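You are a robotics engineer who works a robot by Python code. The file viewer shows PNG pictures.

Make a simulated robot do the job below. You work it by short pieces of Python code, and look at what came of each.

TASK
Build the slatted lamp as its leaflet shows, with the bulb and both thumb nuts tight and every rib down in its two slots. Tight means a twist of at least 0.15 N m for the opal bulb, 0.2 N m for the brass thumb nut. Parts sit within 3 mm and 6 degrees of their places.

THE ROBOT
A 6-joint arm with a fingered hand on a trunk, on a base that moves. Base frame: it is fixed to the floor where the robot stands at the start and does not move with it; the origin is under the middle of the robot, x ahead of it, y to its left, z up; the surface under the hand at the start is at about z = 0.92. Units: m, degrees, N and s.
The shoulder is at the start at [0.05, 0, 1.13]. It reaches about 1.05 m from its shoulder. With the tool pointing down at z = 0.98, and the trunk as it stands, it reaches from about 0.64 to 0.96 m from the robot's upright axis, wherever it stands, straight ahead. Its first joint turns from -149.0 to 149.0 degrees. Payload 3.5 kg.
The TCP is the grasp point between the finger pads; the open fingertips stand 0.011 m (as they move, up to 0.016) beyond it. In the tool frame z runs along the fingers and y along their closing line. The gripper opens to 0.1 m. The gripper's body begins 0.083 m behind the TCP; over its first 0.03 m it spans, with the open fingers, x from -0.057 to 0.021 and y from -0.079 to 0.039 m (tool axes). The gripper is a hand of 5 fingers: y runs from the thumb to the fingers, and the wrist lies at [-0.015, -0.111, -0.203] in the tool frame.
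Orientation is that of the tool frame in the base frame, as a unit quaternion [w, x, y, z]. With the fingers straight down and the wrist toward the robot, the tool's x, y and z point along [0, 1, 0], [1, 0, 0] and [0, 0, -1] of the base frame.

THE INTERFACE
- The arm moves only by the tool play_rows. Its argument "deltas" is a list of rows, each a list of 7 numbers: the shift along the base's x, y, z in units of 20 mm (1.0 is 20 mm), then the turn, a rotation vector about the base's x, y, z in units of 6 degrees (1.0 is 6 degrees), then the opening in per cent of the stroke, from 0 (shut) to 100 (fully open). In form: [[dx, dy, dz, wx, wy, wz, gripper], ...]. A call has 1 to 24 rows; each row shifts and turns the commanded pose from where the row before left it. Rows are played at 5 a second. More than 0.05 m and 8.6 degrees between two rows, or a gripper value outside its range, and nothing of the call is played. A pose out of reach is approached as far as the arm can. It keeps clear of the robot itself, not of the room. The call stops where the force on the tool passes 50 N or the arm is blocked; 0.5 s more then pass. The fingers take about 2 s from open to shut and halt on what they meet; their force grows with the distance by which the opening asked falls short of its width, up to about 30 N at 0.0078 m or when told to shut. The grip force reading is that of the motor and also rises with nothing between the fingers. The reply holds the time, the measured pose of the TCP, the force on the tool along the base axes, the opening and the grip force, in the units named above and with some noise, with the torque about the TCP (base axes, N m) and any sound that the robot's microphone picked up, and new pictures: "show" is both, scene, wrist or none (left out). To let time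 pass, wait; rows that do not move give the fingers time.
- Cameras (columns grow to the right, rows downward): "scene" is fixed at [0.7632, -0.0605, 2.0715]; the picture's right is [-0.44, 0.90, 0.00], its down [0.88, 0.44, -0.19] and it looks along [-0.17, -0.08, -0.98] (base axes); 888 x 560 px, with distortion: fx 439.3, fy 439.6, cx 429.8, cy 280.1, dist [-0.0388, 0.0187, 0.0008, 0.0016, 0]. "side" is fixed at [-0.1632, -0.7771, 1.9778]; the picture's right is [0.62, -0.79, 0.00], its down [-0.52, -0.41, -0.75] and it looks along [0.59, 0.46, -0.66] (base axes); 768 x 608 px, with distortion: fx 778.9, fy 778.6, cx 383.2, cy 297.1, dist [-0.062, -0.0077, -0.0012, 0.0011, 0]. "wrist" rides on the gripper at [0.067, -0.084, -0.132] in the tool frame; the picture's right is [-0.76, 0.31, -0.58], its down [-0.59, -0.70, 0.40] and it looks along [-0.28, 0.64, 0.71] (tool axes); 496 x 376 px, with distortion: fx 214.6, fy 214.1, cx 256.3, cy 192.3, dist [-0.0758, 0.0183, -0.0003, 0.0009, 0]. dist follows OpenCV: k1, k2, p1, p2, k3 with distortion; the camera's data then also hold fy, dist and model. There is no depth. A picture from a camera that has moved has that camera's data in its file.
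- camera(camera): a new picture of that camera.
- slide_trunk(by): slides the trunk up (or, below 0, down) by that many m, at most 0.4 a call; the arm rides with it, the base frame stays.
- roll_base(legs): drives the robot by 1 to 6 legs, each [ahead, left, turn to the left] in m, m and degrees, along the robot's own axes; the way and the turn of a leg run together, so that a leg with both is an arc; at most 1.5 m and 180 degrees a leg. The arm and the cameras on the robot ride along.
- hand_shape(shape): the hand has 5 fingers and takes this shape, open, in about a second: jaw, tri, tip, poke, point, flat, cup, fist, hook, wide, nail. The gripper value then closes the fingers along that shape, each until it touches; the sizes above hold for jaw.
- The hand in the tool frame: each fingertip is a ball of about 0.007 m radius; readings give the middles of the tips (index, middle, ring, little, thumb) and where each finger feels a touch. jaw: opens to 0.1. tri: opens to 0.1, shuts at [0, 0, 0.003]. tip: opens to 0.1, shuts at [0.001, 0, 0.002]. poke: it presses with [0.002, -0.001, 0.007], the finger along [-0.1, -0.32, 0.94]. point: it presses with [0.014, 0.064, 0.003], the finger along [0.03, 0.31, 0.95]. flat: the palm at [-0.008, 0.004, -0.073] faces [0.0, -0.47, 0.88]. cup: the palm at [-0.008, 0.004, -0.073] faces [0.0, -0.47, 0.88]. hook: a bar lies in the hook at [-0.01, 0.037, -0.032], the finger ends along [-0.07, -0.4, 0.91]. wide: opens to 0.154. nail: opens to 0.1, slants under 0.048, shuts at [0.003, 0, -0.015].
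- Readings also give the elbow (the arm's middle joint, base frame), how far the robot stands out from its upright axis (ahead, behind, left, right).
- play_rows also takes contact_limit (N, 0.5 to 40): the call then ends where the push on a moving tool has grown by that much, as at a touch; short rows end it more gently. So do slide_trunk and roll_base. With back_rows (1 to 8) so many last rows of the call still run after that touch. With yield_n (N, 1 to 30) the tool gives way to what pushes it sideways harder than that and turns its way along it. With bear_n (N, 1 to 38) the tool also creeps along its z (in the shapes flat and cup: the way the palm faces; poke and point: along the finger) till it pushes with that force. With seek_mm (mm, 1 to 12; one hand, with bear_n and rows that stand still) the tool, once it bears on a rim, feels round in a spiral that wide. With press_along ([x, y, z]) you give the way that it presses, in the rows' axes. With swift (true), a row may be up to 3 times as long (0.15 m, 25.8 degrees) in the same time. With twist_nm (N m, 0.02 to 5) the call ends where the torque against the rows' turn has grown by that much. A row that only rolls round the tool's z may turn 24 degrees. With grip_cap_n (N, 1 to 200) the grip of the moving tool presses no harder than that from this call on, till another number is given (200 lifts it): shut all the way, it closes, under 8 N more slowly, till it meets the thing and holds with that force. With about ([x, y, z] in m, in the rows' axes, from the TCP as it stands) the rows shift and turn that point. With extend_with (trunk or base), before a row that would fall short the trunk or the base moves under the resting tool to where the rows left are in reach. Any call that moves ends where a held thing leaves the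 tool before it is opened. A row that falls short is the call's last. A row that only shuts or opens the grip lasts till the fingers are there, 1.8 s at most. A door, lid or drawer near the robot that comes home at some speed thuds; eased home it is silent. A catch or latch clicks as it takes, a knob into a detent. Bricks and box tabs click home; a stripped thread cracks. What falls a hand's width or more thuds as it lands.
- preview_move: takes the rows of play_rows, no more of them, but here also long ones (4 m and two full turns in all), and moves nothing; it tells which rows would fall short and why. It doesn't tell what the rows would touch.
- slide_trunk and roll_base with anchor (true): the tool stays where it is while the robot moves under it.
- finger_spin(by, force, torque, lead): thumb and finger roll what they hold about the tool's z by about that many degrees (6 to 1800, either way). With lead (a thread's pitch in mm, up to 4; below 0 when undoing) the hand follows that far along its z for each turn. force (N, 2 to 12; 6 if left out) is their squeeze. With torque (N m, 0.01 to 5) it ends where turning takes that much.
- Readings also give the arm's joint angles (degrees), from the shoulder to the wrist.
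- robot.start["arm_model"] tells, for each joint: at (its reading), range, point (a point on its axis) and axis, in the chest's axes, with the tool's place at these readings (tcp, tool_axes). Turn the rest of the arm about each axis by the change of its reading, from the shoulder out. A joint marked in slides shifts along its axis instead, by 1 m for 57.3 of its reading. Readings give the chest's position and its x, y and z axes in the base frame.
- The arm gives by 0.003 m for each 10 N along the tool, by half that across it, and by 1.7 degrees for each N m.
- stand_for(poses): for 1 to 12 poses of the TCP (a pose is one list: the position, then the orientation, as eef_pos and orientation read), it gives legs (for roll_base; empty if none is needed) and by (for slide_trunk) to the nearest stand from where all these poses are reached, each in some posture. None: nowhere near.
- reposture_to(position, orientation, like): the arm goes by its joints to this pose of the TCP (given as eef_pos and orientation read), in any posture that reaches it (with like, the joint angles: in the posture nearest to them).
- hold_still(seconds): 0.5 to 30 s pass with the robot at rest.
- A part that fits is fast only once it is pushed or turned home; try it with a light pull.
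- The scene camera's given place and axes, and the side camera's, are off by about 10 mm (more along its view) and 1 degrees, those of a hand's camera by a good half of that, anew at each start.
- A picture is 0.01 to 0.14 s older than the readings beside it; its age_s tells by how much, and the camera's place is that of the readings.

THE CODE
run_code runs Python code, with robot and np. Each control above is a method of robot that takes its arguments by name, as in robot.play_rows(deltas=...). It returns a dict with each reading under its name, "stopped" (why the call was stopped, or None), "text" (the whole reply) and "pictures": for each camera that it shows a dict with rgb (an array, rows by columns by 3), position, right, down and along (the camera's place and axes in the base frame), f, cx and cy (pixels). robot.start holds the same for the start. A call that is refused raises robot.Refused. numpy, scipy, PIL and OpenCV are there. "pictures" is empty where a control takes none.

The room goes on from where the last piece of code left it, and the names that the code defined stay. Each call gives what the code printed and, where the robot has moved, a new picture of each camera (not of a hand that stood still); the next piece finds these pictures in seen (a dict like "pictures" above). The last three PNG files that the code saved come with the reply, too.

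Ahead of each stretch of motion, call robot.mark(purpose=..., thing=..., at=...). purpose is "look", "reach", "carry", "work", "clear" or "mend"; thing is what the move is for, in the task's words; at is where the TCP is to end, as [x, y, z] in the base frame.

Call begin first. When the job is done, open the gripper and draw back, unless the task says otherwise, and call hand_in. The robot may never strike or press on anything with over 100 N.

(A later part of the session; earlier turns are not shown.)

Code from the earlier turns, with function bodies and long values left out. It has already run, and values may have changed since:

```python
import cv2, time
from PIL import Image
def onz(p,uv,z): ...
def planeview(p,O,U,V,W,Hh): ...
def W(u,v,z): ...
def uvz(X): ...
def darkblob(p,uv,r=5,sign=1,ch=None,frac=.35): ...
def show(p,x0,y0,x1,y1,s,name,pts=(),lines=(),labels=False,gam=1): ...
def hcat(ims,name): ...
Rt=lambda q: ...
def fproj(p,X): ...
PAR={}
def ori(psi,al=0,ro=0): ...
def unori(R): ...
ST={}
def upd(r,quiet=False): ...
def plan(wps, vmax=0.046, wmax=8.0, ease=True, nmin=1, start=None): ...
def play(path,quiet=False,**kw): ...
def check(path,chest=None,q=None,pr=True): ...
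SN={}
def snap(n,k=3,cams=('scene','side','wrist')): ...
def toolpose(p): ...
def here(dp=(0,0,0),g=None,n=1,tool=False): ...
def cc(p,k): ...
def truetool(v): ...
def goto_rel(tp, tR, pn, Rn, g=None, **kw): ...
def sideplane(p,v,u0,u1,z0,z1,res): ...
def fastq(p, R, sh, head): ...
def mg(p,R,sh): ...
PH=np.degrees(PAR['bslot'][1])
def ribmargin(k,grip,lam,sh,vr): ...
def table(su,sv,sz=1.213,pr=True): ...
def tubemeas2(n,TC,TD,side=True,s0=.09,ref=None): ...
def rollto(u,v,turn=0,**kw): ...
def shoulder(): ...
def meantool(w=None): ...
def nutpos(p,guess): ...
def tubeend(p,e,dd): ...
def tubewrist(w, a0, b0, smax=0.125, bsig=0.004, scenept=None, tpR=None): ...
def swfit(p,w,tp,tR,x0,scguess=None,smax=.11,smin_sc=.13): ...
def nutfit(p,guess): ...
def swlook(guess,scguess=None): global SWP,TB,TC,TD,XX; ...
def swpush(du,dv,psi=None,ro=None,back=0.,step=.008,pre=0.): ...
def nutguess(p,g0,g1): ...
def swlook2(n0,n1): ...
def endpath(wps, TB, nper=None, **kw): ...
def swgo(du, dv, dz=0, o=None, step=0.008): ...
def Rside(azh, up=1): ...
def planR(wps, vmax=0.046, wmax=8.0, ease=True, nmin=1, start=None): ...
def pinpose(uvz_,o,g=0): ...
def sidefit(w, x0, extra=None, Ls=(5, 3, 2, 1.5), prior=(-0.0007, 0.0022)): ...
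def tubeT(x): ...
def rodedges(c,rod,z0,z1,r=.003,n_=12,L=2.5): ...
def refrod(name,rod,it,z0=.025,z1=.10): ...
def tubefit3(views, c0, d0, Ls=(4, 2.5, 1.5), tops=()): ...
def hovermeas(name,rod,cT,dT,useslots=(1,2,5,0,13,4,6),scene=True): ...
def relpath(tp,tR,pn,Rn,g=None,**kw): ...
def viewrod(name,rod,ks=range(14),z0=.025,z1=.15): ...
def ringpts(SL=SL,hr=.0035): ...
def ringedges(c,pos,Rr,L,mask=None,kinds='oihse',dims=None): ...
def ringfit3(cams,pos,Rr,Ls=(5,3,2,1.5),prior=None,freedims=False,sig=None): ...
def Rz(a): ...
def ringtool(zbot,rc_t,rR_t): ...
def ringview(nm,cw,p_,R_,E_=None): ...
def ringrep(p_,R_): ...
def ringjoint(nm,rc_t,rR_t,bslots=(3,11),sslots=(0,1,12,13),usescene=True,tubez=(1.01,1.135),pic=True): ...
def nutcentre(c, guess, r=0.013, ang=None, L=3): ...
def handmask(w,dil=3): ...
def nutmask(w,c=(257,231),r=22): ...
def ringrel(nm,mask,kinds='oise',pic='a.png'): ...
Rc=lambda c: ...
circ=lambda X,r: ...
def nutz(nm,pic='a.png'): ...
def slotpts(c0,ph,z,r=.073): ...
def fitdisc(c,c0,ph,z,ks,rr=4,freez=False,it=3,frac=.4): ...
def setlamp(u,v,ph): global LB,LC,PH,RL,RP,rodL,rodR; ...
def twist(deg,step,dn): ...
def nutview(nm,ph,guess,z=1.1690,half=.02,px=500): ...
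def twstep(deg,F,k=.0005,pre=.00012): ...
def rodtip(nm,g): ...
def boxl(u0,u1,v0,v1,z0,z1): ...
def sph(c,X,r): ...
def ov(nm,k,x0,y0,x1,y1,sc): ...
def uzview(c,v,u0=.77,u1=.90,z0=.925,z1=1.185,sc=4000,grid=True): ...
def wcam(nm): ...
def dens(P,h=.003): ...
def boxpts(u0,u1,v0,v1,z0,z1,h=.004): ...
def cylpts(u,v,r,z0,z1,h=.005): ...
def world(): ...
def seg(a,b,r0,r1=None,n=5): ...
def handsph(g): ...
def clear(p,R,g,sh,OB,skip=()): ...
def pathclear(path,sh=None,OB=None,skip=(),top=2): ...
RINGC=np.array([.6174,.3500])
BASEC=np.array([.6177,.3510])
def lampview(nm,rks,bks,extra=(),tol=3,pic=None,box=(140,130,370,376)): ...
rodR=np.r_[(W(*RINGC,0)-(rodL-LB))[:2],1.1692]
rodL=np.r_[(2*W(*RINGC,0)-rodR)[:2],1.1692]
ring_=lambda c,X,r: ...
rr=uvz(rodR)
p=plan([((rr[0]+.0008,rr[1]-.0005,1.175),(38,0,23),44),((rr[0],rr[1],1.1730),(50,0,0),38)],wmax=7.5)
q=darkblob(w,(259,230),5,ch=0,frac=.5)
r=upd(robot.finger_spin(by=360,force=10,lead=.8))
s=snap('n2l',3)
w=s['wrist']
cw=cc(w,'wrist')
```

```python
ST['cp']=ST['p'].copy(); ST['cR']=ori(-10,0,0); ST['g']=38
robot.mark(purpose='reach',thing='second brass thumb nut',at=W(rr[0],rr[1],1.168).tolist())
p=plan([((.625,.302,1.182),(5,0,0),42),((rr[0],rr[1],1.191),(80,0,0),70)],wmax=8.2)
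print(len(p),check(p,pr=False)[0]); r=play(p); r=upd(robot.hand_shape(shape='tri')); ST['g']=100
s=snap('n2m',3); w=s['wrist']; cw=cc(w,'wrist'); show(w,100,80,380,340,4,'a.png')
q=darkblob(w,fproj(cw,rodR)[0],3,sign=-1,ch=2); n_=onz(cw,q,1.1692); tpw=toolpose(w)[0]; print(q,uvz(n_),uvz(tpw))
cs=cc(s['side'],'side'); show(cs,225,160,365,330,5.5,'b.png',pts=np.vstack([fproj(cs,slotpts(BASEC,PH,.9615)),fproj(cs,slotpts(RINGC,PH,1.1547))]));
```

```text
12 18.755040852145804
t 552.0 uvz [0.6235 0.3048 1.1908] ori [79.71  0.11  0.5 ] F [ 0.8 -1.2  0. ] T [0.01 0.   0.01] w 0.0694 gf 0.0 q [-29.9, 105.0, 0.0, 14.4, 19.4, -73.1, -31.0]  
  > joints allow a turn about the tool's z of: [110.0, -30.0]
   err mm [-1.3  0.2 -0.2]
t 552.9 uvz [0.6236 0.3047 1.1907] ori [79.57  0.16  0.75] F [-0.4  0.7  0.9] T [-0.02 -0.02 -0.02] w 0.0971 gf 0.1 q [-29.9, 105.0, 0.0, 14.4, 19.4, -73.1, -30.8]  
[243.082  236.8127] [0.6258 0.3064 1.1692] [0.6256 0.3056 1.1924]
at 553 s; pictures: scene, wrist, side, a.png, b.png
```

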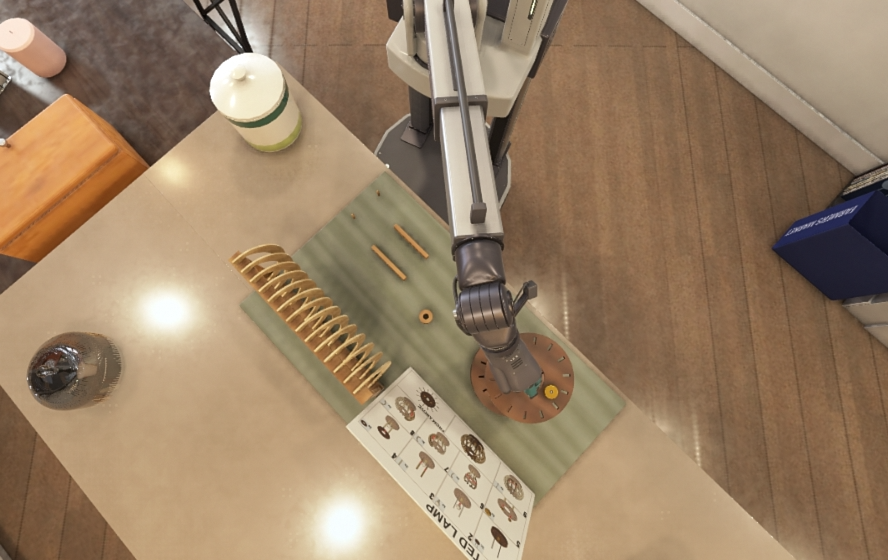

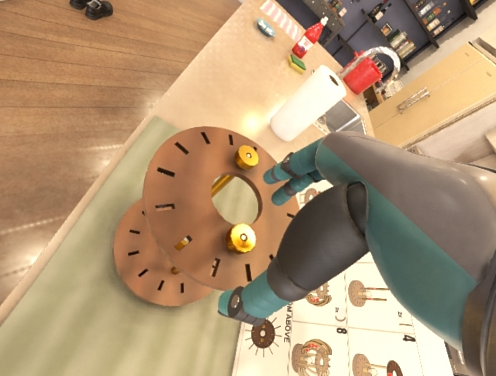

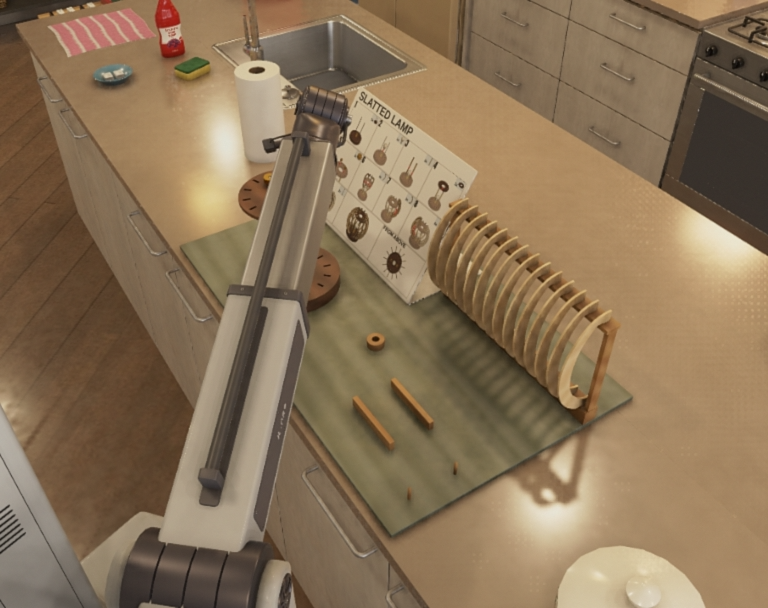

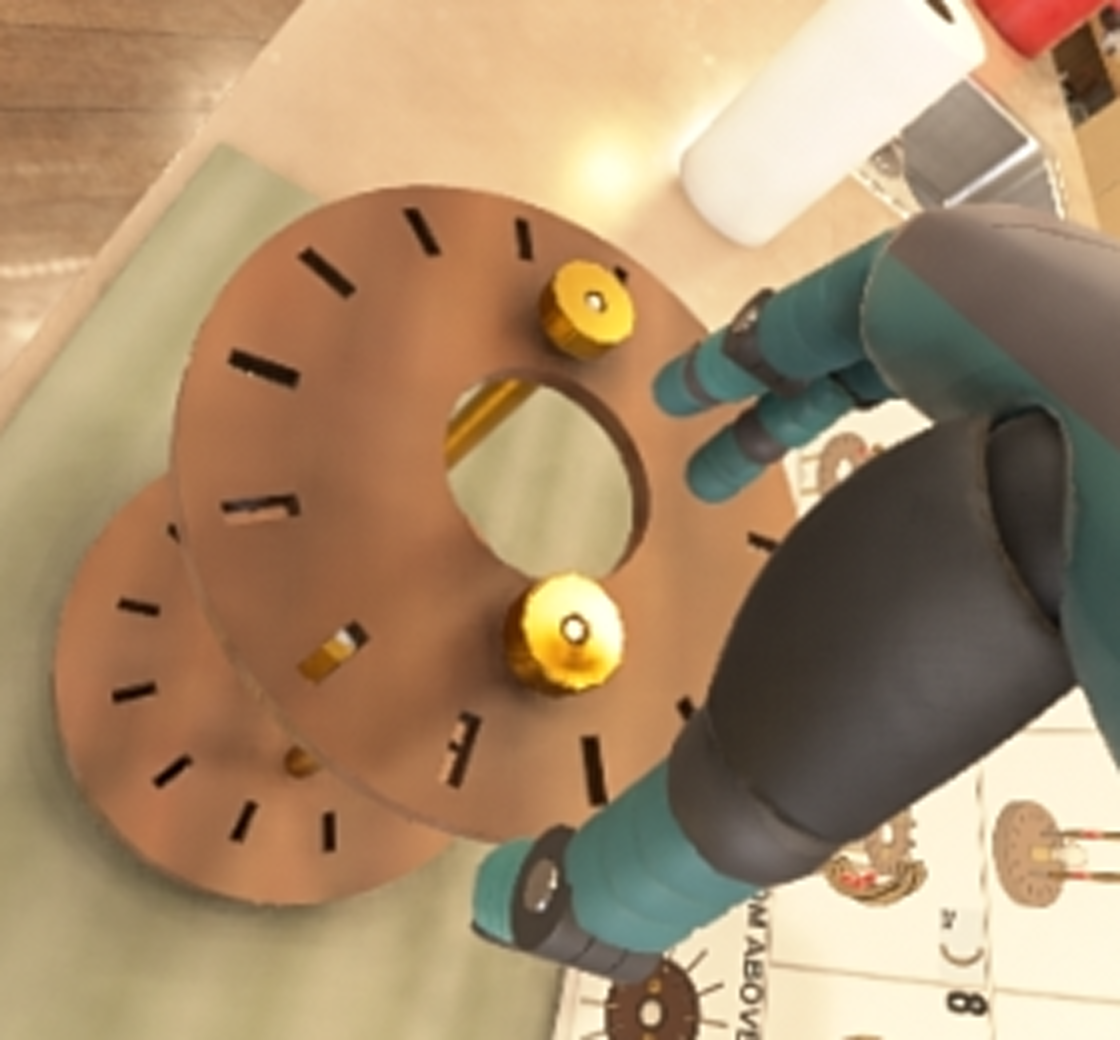

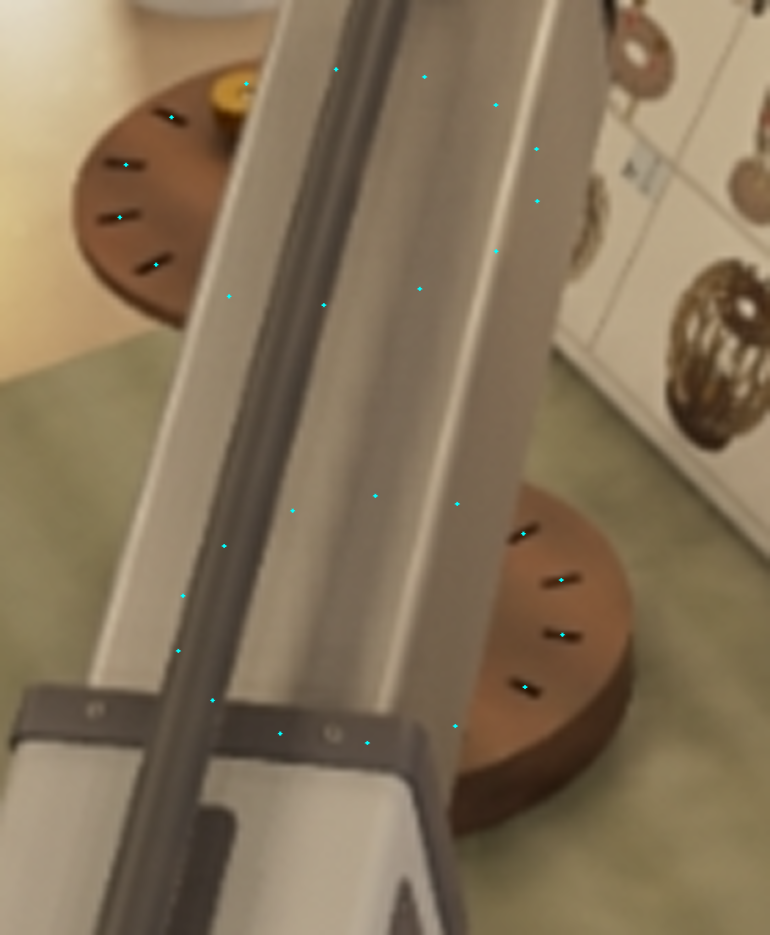

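```python
c=lampview('n2m',[4,5,6,10],[7,8,9,10],extra=[(rodR,q),(rodL,darkblob(w,fproj(cw,rodL)[0],2,sign=-1,ch=2))]); tp=truetool('n2m')[0]; print(uvz(tp))
tgt=np.r_[rodR[:2],1.1677]; d=tgt-tp; c0_=ST['cp'].copy(); R0=ST['cR']
p=[(c0_+d*[f,f,g_],R0,o) for f,g_,o in((.5,.15,75),(1,.4,55),(1,.7,42),(1,.9,38),(1,1,38),(1,1,38))]
r=play(p,grip_cap_n=16)
robot.mark(purpose='work',thing='second brass thumb nut',at=tgt.tolist())
r=play(here(g=0,n=3),grip_cap_n=16); print(r['fingertips']); snap('n2n',2)
m=np.array(r['mean force'])
for i,dg in enumerate([6,5,5,4,4]):
    r,m=twstep(dg,m,k=.0004,pre=.00008)
    if r['ft_torque'][2]>.245 or abs(r['fingertips'][4][0])>.007 or np.linalg.norm(m[:2])>4.: break
s=snap('n2o',3); show(s['wrist'],220,195,295,265,12,'a.png');
hcat([nutview(nm,9.26,rodtip(nm,g)) for nm,g in(('n2m',(243,237)),('n2n',(260,229.5)),('n2o',(260,230.5)))],'b.png')
```

```text
n2m delta [-1.7  2.1  0.2 -4.4 -2.6 -0.1] rms px 0.21
[(4, [0.1, 0.1]), (5, [-0.2, -0.2]), (6, [-0.1, 0.0]), (10, [0.3, -0.4]), (7, [0.3, 0.1]), (8, [-0.1, 0.1]), (9, [-0.2, 0.0]), (10, [-0.4, 0.2]), (-1, [-0.1, -0.1]), (-1, [0.3, 0.2])]
[0.6253 0.3045 1.1908]
t 554.5 uvz [0.6238 0.3054 1.1677] ori [79.57  0.16  0.75] F [0.1 0.7 0.1] T [-0.    0.03 -0.02] w 0.0383 gf 0.1 q [-29.9, 103.2, 0.0, 14.0, 19.5, -71.3, -31.4]  
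  > joints allow a turn about the tool's z of: [120.0, -30.0]
   err mm [-0.4  0.8 -0.2]
t 556.6 uvz [0.6228 0.3057 1.1676] ori [79.57  0.27  0.78] F [-2.9  1.2  0.7] T [ 0.03 -0.01  0.05] w 0.0152 gf 15.7 q [-30.0, 103.1, 0.0, 14.0, 19.6, -71.3, -31.4]  
  > mean force: [-0.49, 0.84, 0.11]
  > touch: [[0.0062, 0.0078, 0.0028], [-0.0087, 0.0106, 0.0041], -, -, [-0.0012, -0.0133, 0.0014]]
  > joints allow a turn about the tool's z of: [120.0, -30.0]
   err mm [-1.5  1.  -0.3]
[[0.0087, 0.0125, 0.0028], [-0.0101, 0.014, 0.0044], [-0.0235, -0.0196, -0.0506], [-0.0316, -0.018, -0.0608], [0.0002, -0.018, 0.0016]]
psi 74.1 p [0.6222 0.307  1.1677] Ftool [1.6 2.2 0.2] Tz 0.09 gf 16.1 tips [[8.9, 11.2, 3.5], [-9.9, 15.5, 4.3], [-1.2, -17.9, 1.5]]
psi 69.1 p [0.6215 0.308  1.1674] Ftool [0.3 1.1 0.1] Tz 0.1 gf 15.9 tips [[8.1, 10.2, 2.8], [-9.6, 14.9, 3.7], [-1.2, -17.9, 1.5]]
psi 64.2 p [0.6213 0.3083 1.1674] Ftool [-0.4  1.6 -0.2] Tz 0.21 gf 15.8 tips [[7.1, 10.0, 3.5], [-7.8, 16.1, 4.2], [-1.2, -17.9, 1.5]]
psi 60.1 p [0.6223 0.3069 1.1678] Ftool [-2.6  1.1 -0.2] Tz 0.22 gf 15.8 tips [[7.1, 10.0, 3.5], [-7.8, 16.1, 4.2], [-1.9, -18.2, 3.3]]
psi 56.4 p [0.6228 0.3071 1.1679] Ftool [ 0.6 -2.   0.3] Tz 0.29 gf 16.1 tips [[7.1, 10.0, 3.5], [-8.0, 14.6, 4.3], [-1.9, -18.2, 3.3]]
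at 561 s; pictures: scene, wrist, side, a.png, b.png
```

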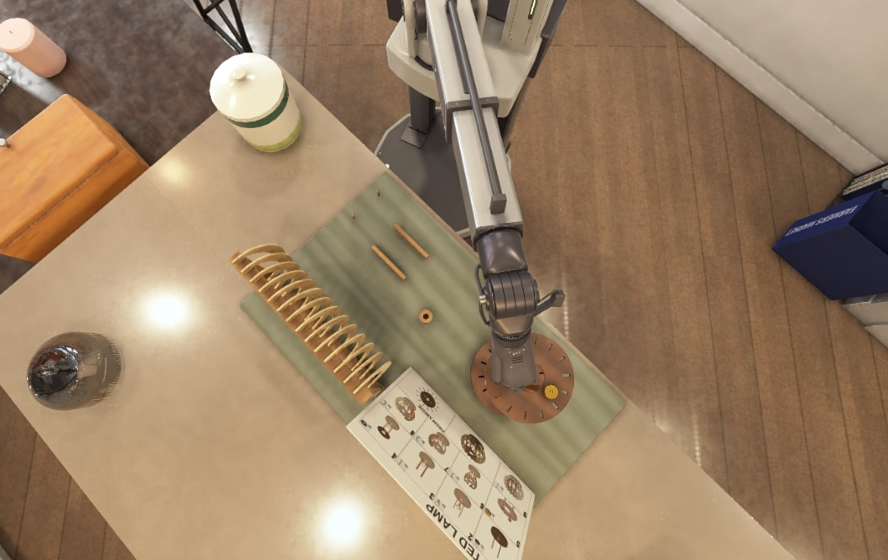

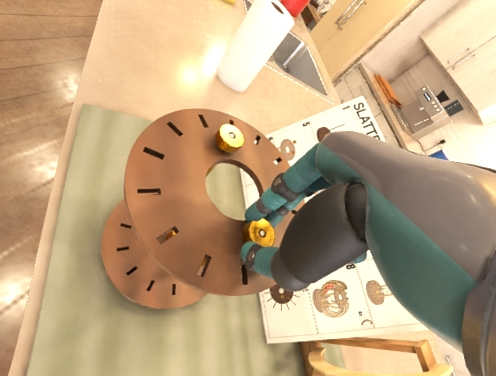

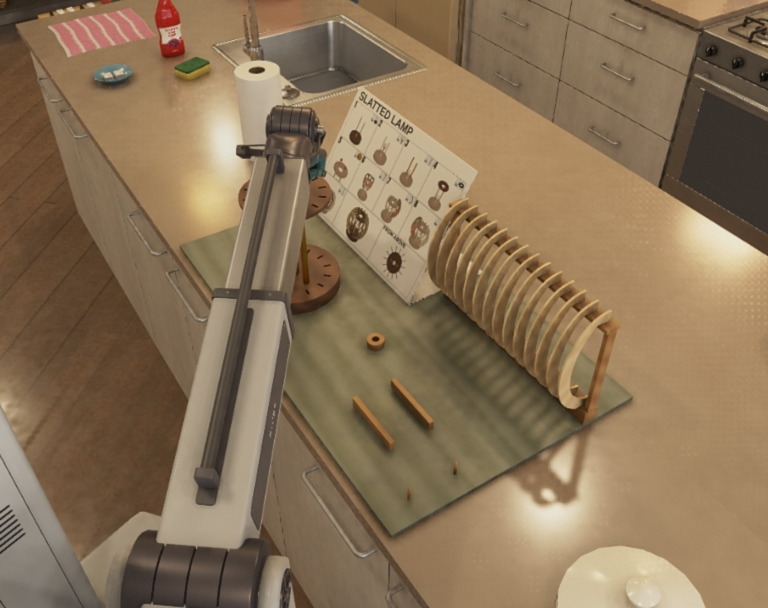

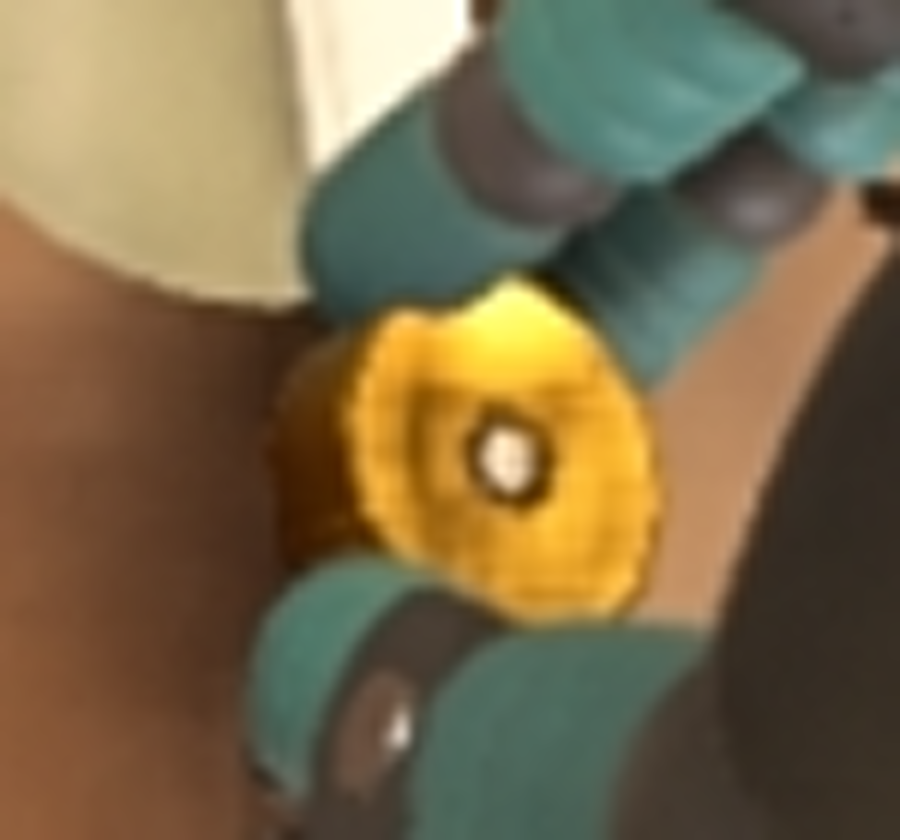

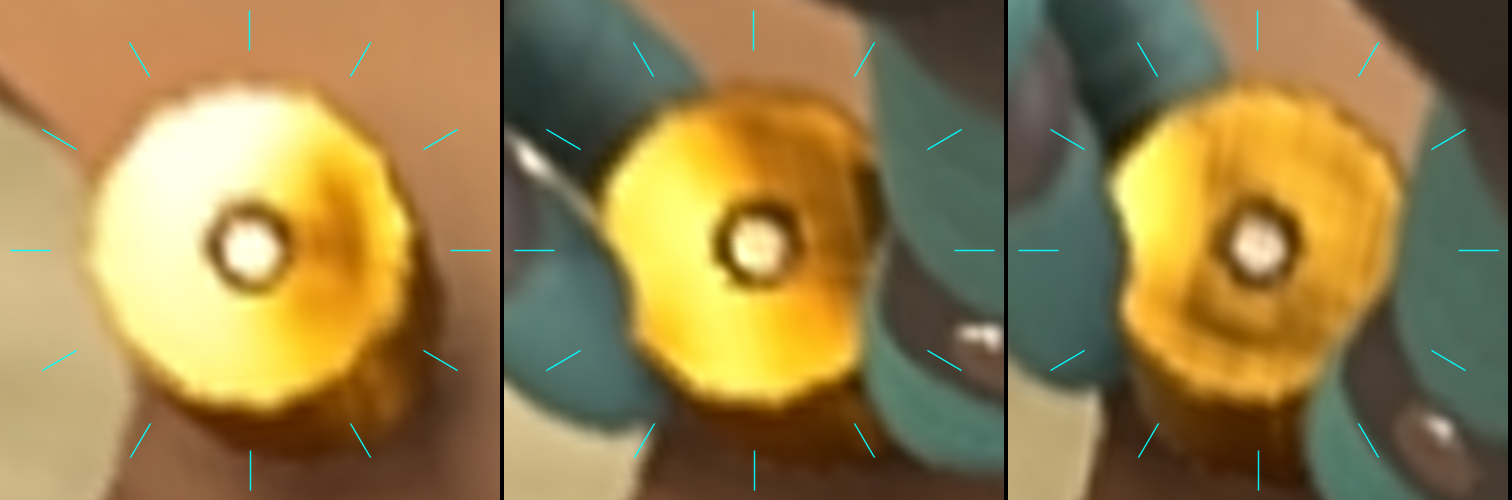

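```python
lf1,lf2,lf3=PAR['lf1'],PAR['lf2'],PAR['lf3']; print(uvz(lf1),uvz(lf2),uvz(lf3))
def leaf(c,Wd=1500):
    Ux=lf2-lf3; Vy=lf2-lf1; O=lf3-Vy; return planeview(c,O,Ux,Vy,Wd,int(Wd*np.linalg.norm(Vy)/np.linalg.norm(Ux)))
best=[]
for n,s_ in SN.items():
    if 'wrist' in s_:
        c=cc(s_['wrist'],'wrist'); P=np.array([lf3,lf2,lf1,lf3+lf1-lf2]); mid=P.mean(0); q=fproj(c,mid)[0]; d=(mid-c['position'])@c['along']
        if d>0 and 0<q[0]<496 and 0<q[1]<376: best.append((round(np.linalg.norm(mid-c['position']),3),n,q.round().tolist()))
print(sorted(best)[:14])
Image.fromarray(np.vstack([leaf(cc(SN['lm']['wrist'],'wrist'),1100),leaf(cc(SN['n2a']['side'],'side'),1100)])).save('a.png')
Image.fromarray(np.vstack([leaf(cc(SN['sw0']['wrist'],'wrist'),1100),leaf(cc(SN['n2a']['scene'],'scene'),1100)])).save('b.png')
```

```text
[0.9286 0.1621 1.194 ] [0.7777 0.1625 0.9338] [0.7785 0.5803 0.9408]
[(np.float64(0.332), 'r8', [218.0, 114.0]), (np.float64(0.333), 'b7', [176.0, 65.0]), (np.float64(0.336), 'r7', [216.0, 118.0]), (np.float64(0.346), 'b6', [198.0, 84.0]), (np.float64(0.349), 'b4', [196.0, 85.0]), (np.float64(0.35), 'b3', [193.0, 91.0]), (np.float64(0.35), 'r5', [208.0, 125.0]), (np.float64(0.351), 'b5', [198.0, 86.0]), (np.float64(0.351), 'r6', [209.0, 124.0]), (np.float64(0.355), 'r4', [206.0, 130.0]), (np.float64(0.36), 'sw0', [131.0, 44.0]), (np.float64(0.373), 't1h', [257.0, 94.0]), (np.float64(0.383), 'n2l', [210.0, 107.0]), (np.float64(0.387), 'sw1', [246.0, 66.0])]
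at 561 s; pictures: a.png, b.png
```

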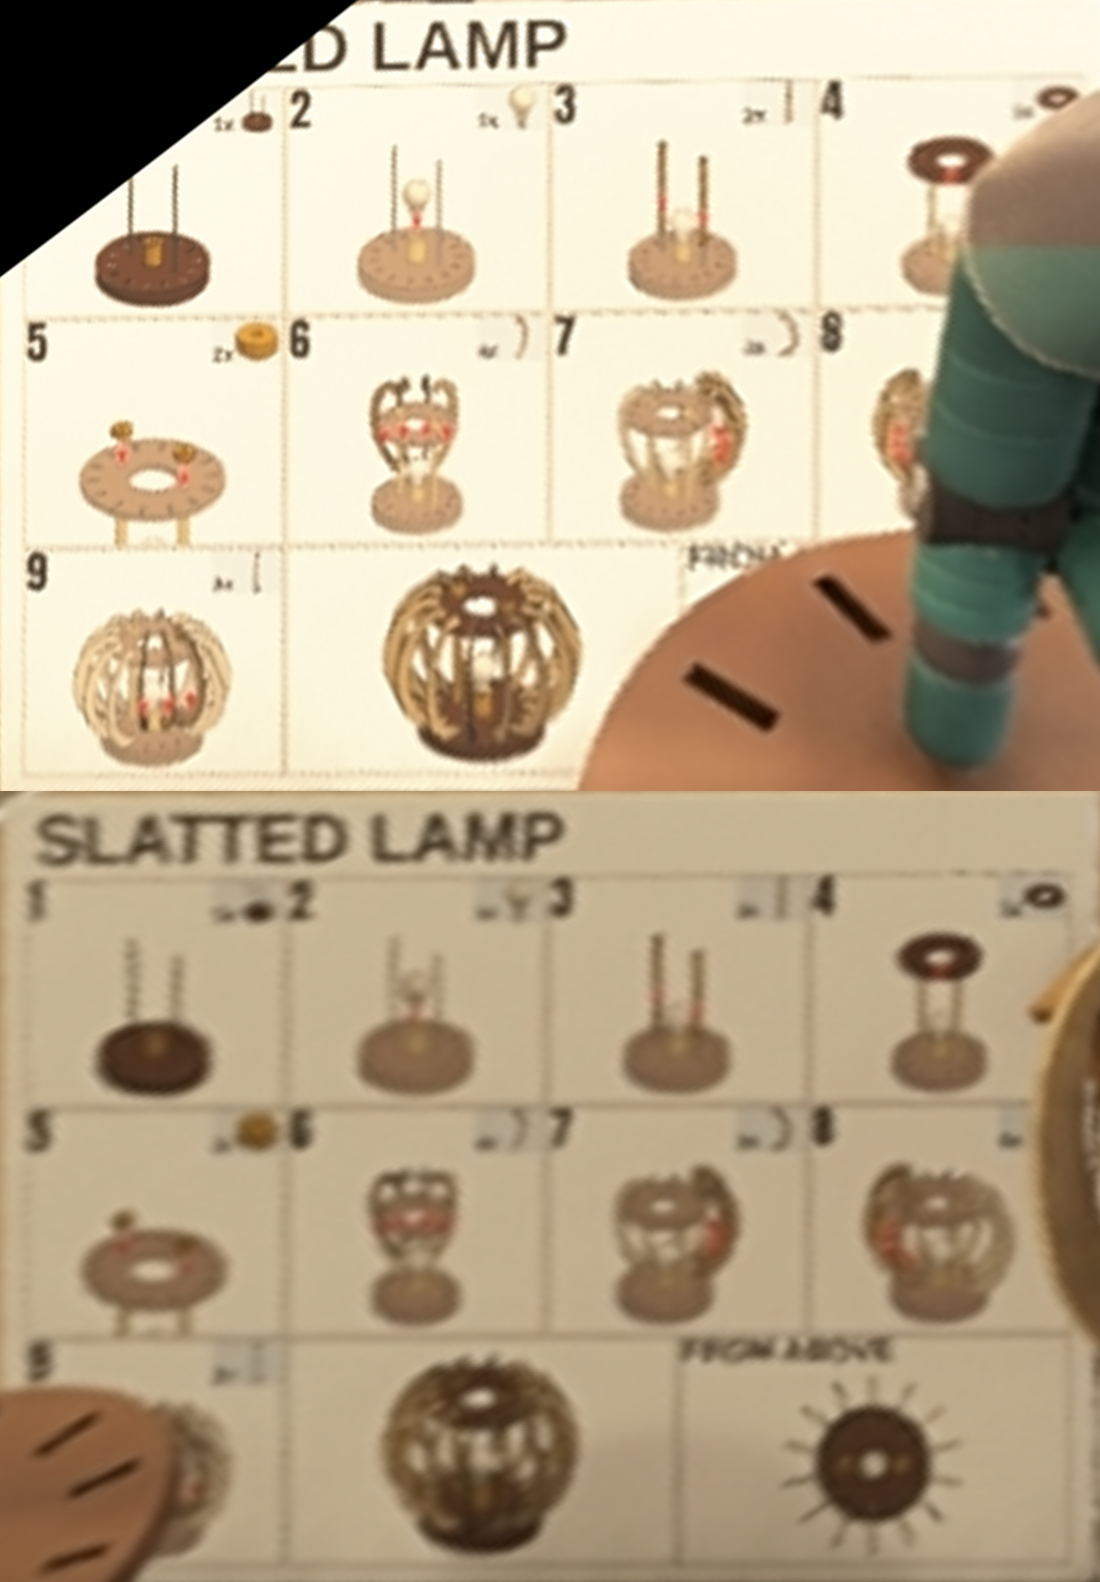

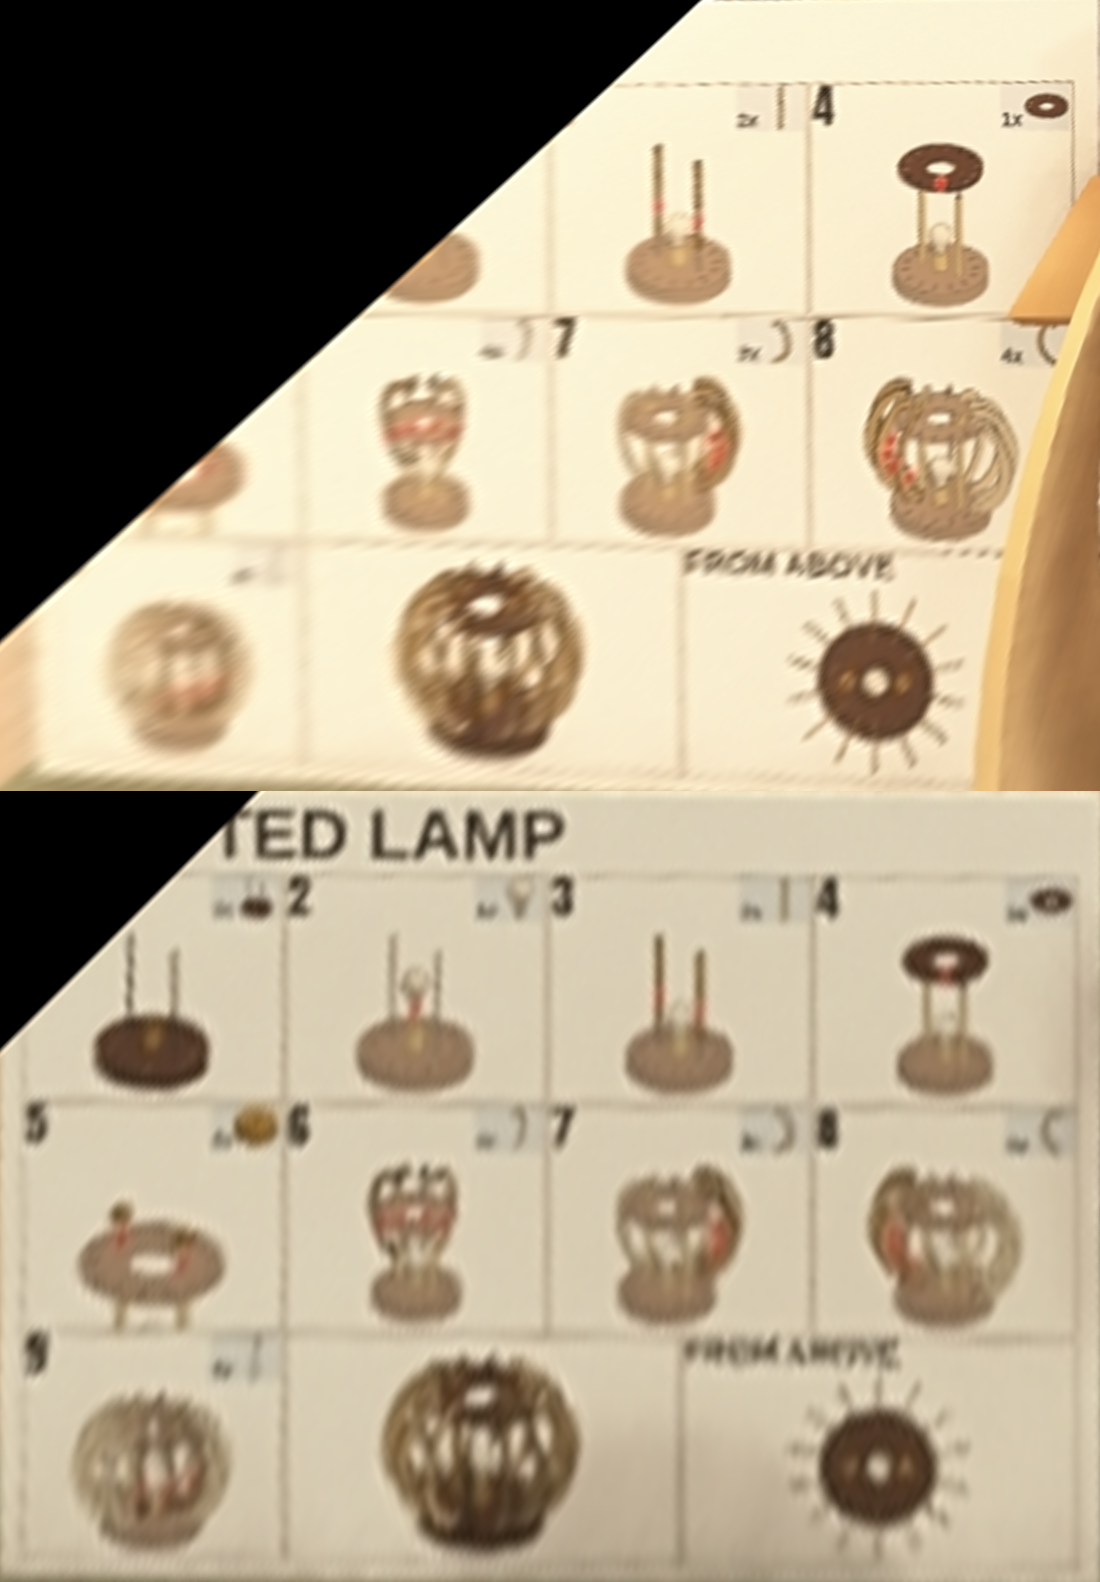

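```python
def toolplane(nm,x=0,k='wrist',y0=-.06,y1=.06,z0=-.06,z1=.02,sc=6500):
    w=SN[nm]['wrist']; tp,tR=toolpose(w); c=cc(SN[nm][k],k)
    yy=np.arange(y0,y1,1/sc); zz=np.arange(z0,z1,1/sc); X=tp+(np.array([x,0,0])+yy[None,:,None]*np.array([0,1,0])+zz[:,None,None]*np.array([0,0,1]))@tR.T
    q=fproj(c,X.reshape(-1,3)).reshape(len(zz),len(yy),2).astype(np.float32); im=cv2.remap(c['rgb'],q[...,0],q[...,1],cv2.INTER_CUBIC); im=(255*(im/255.)**.8).astype(np.uint8)
    for y in np.arange(y0,y1,.01):
        for z in np.arange(z0,z1,.01): cv2.circle(im,(int(round((y-y0)*sc)),int(round((z-z0)*sc))),2,(255,0,0) if abs(y)<1e-6 or abs(z)<1e-6 else (255,255,0),-1)
    for i in(0,4):
        t=SN[nm]['r']['fingertips'][i]; cv2.circle(im,(int((t[1]-y0)*sc),int((t[2]-z0)*sc)),int(.007*sc),(255,0,255),1)
    cv2.putText(im,nm+' '+k+' '+SN[nm]['r']['shape'],(5,20),0,.6,(255,255,255),2); return im
print([(n,s_['r']['shape'],s_['r']['width']) for n,s_ in SN.items() if 'r' in s_ and s_['r'] and s_['r']['width']<.016])
Image.fromarray(np.vstack([np.hstack([toolplane('lm2'),toolplane('rk0')]),np.hstack([toolplane('n1m'),toolplane('n2g',k='scene')])])).save('a.png')
```

```text
[('h1', 'tri', 0.0055), ('t1b', 'tri', 0.0059), ('t1c', 'tri', 0.0), ('t1d', 'tri', 0.0017), ('t1e', 'tri', 0.0017), ('t1f', 'tri', 0.0021), ('t1g', 'tri', 0.0017), ('t1h', 'tri', 0.0019), ('t2b', 'tip', 0.0149), ('t2c', 'tip', 0.0146), ('rk0', 'tip', 0.0146), ('sw0', 'tip', 0.0135), ('sw1', 'tip', 0.0134), ('now', 'tip', 0.0067), ('drop', 'tip', 0.0), ('t6', 'nail', 0.0), ('h2', 'tri', 0.0063), ('h2b', 'tri', 0.0063), ('h3', 'tri', 0.0048), ('h4', 'tri', 0.0043), ('h5', 'tri', 0.0044), ('h6', 'tri', 0.0044), ('h7', 'tri', 0.0048), ('h8', 'tri', 0.0048), ('h9', 'tri', 0.0049), ('h10', 'tri', 0.0049), ('h11', 'tri',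 0.0048), ('h12', 'tri', 0.0045), ('n1o', 'tip', 0.0027), ('lm2', 'tip', 0.0027), ('n1r', 'tri', 0.0156), ('n1s', 'tri', 0.0148), ('n1t', 'tri', 0.0135), ('rk', 'tri', 0.0135), ('n2n', 'tri', 0.0152), ('n2o', 'tri', 0.0124)]
at 561 s; pictures: a.png
```

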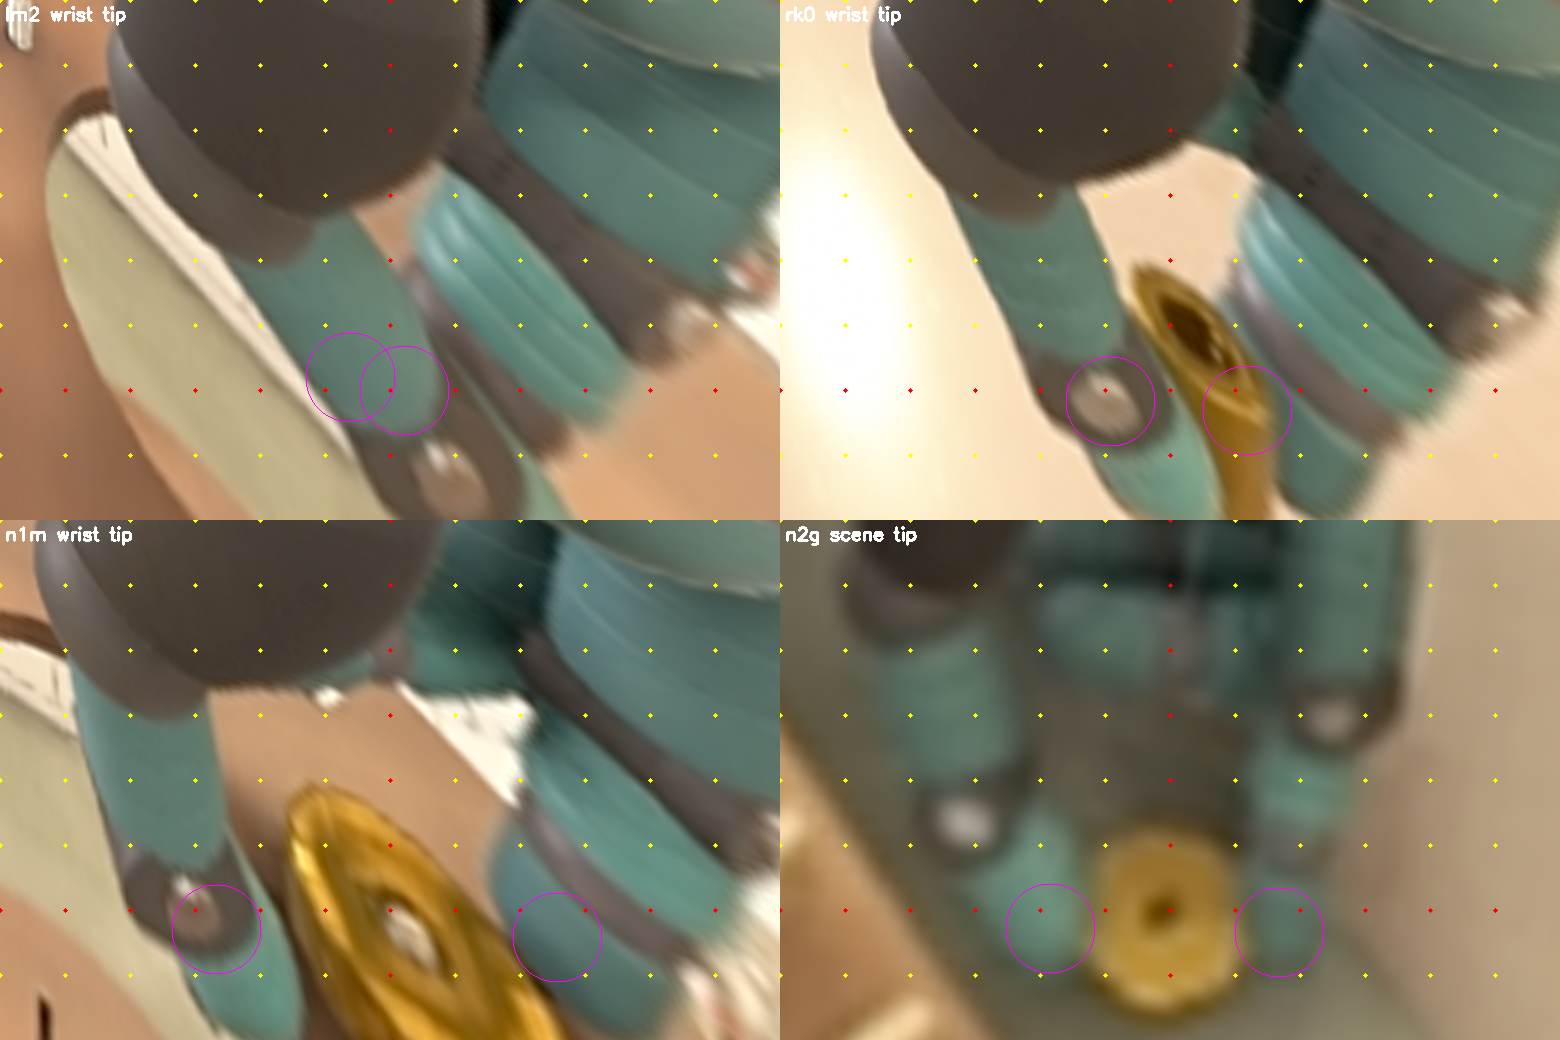

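```python
L=[]
for n,s_ in SN.items():
    r=s_.get('r')
    if not r or 'wrist' not in s_: continue
    R=Rt(r['orientation']); p=np.array(r['eef_pos']); gap=r['fingertips'][0][1]-r['fingertips'][4][1]-.014
    for k in('side','scene'):
        if k in s_:
            v=p-s_[k]['position']; d=np.linalg.norm(v); L.append((round(abs(v@R[:,0])/d,2),n,k,r['shape'],round(gap,4),np.round(unori(R)).tolist(),round(d,2)))
for l in sorted([l for l in L if l[4]<.016],reverse=True)[:16]: print(l)
cand=[l for l in sorted([l for l in L if l[4]<.016],reverse=True)][:6]
ims=[toolplane(l[1],k=l[2],y0=-.06,y1=.05,z0=-.07,z1=.02,sc=5000) for l in cand]
Image.fromarray(np.vstack([np.hstack(ims[:3]),np.hstack(ims[3:])])).save('a.png')
```

```text
(np.float64(0.97), 'h3', 'scene', 'tri', 0.0091, [124.0, 94.0, 84.0], np.float64(0.82))
(np.float64(0.97), 'h2b', 'scene', 'tri', 0.0083, [124.0, 94.0, 84.0], np.float64(0.82))
(np.float64(0.97), 'h2', 'scene', 'tri', 0.0083, [124.0, 94.0, 84.0], np.float64(0.82))
(np.float64(0.96), 'h9', 'scene', 'tri', 0.0093, [125.0, 95.0, 82.0], np.float64(0.84))
(np.float64(0.96), 'h8', 'scene', 'tri', 0.0087, [125.0, 95.0, 82.0], np.float64(0.84))
(np.float64(0.96), 'h7', 'scene', 'tri', 0.0087, [125.0, 95.0, 82.0], np.float64(0.84))
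(np.float64(0.96), 'h6', 'scene', 'tri', 0.0091, [125.0, 95.0, 82.0], np.float64(0.82))
(np.float64(0.96), 'h5', 'scene', 'tri', 0.0091, [125.0, 95.0, 82.0], np.float64(0.82))
(np.float64(0.96), 'h4', 'scene', 'tri', 0.0091, [125.0, 95.0, 82.0], np.float64(0.82))
(np.float64(0.96), 'h12', 'scene', 'tri', 0.0086, [125.0, 95.0, 82.0], np.float64(0.84))
(np.float64(0.96), 'h11', 'scene', 'tri', 0.0093, [125.0, 95.0, 82.0], np.float64(0.84))
(np.float64(0.96), 'h10', 'scene', 'tri', 0.0093, [125.0, 95.0, 82.0], np.float64(0.84))
(np.float64(0.96), 'h1', 'scene', 'tri', 0.009, [97.0, 67.0, 83.0], np.float64(0.81))
(np.float64(0.85), 't6', 'scene', 'nail', -0.0027, [24.0, -0.0, 29.0], np.float64(1.21))
(np.float64(0.85), 't1d', 'side', 'tri', 0.003, [-15.0, -4.0, 4.0], np.float64(1.41))
(np.float64(0.84), 't1f', 'side', 'tri', 0.003, [-15.0, -4.0, 5.0], np.float64(1.42))
at 561 s; pictures: a.png
```

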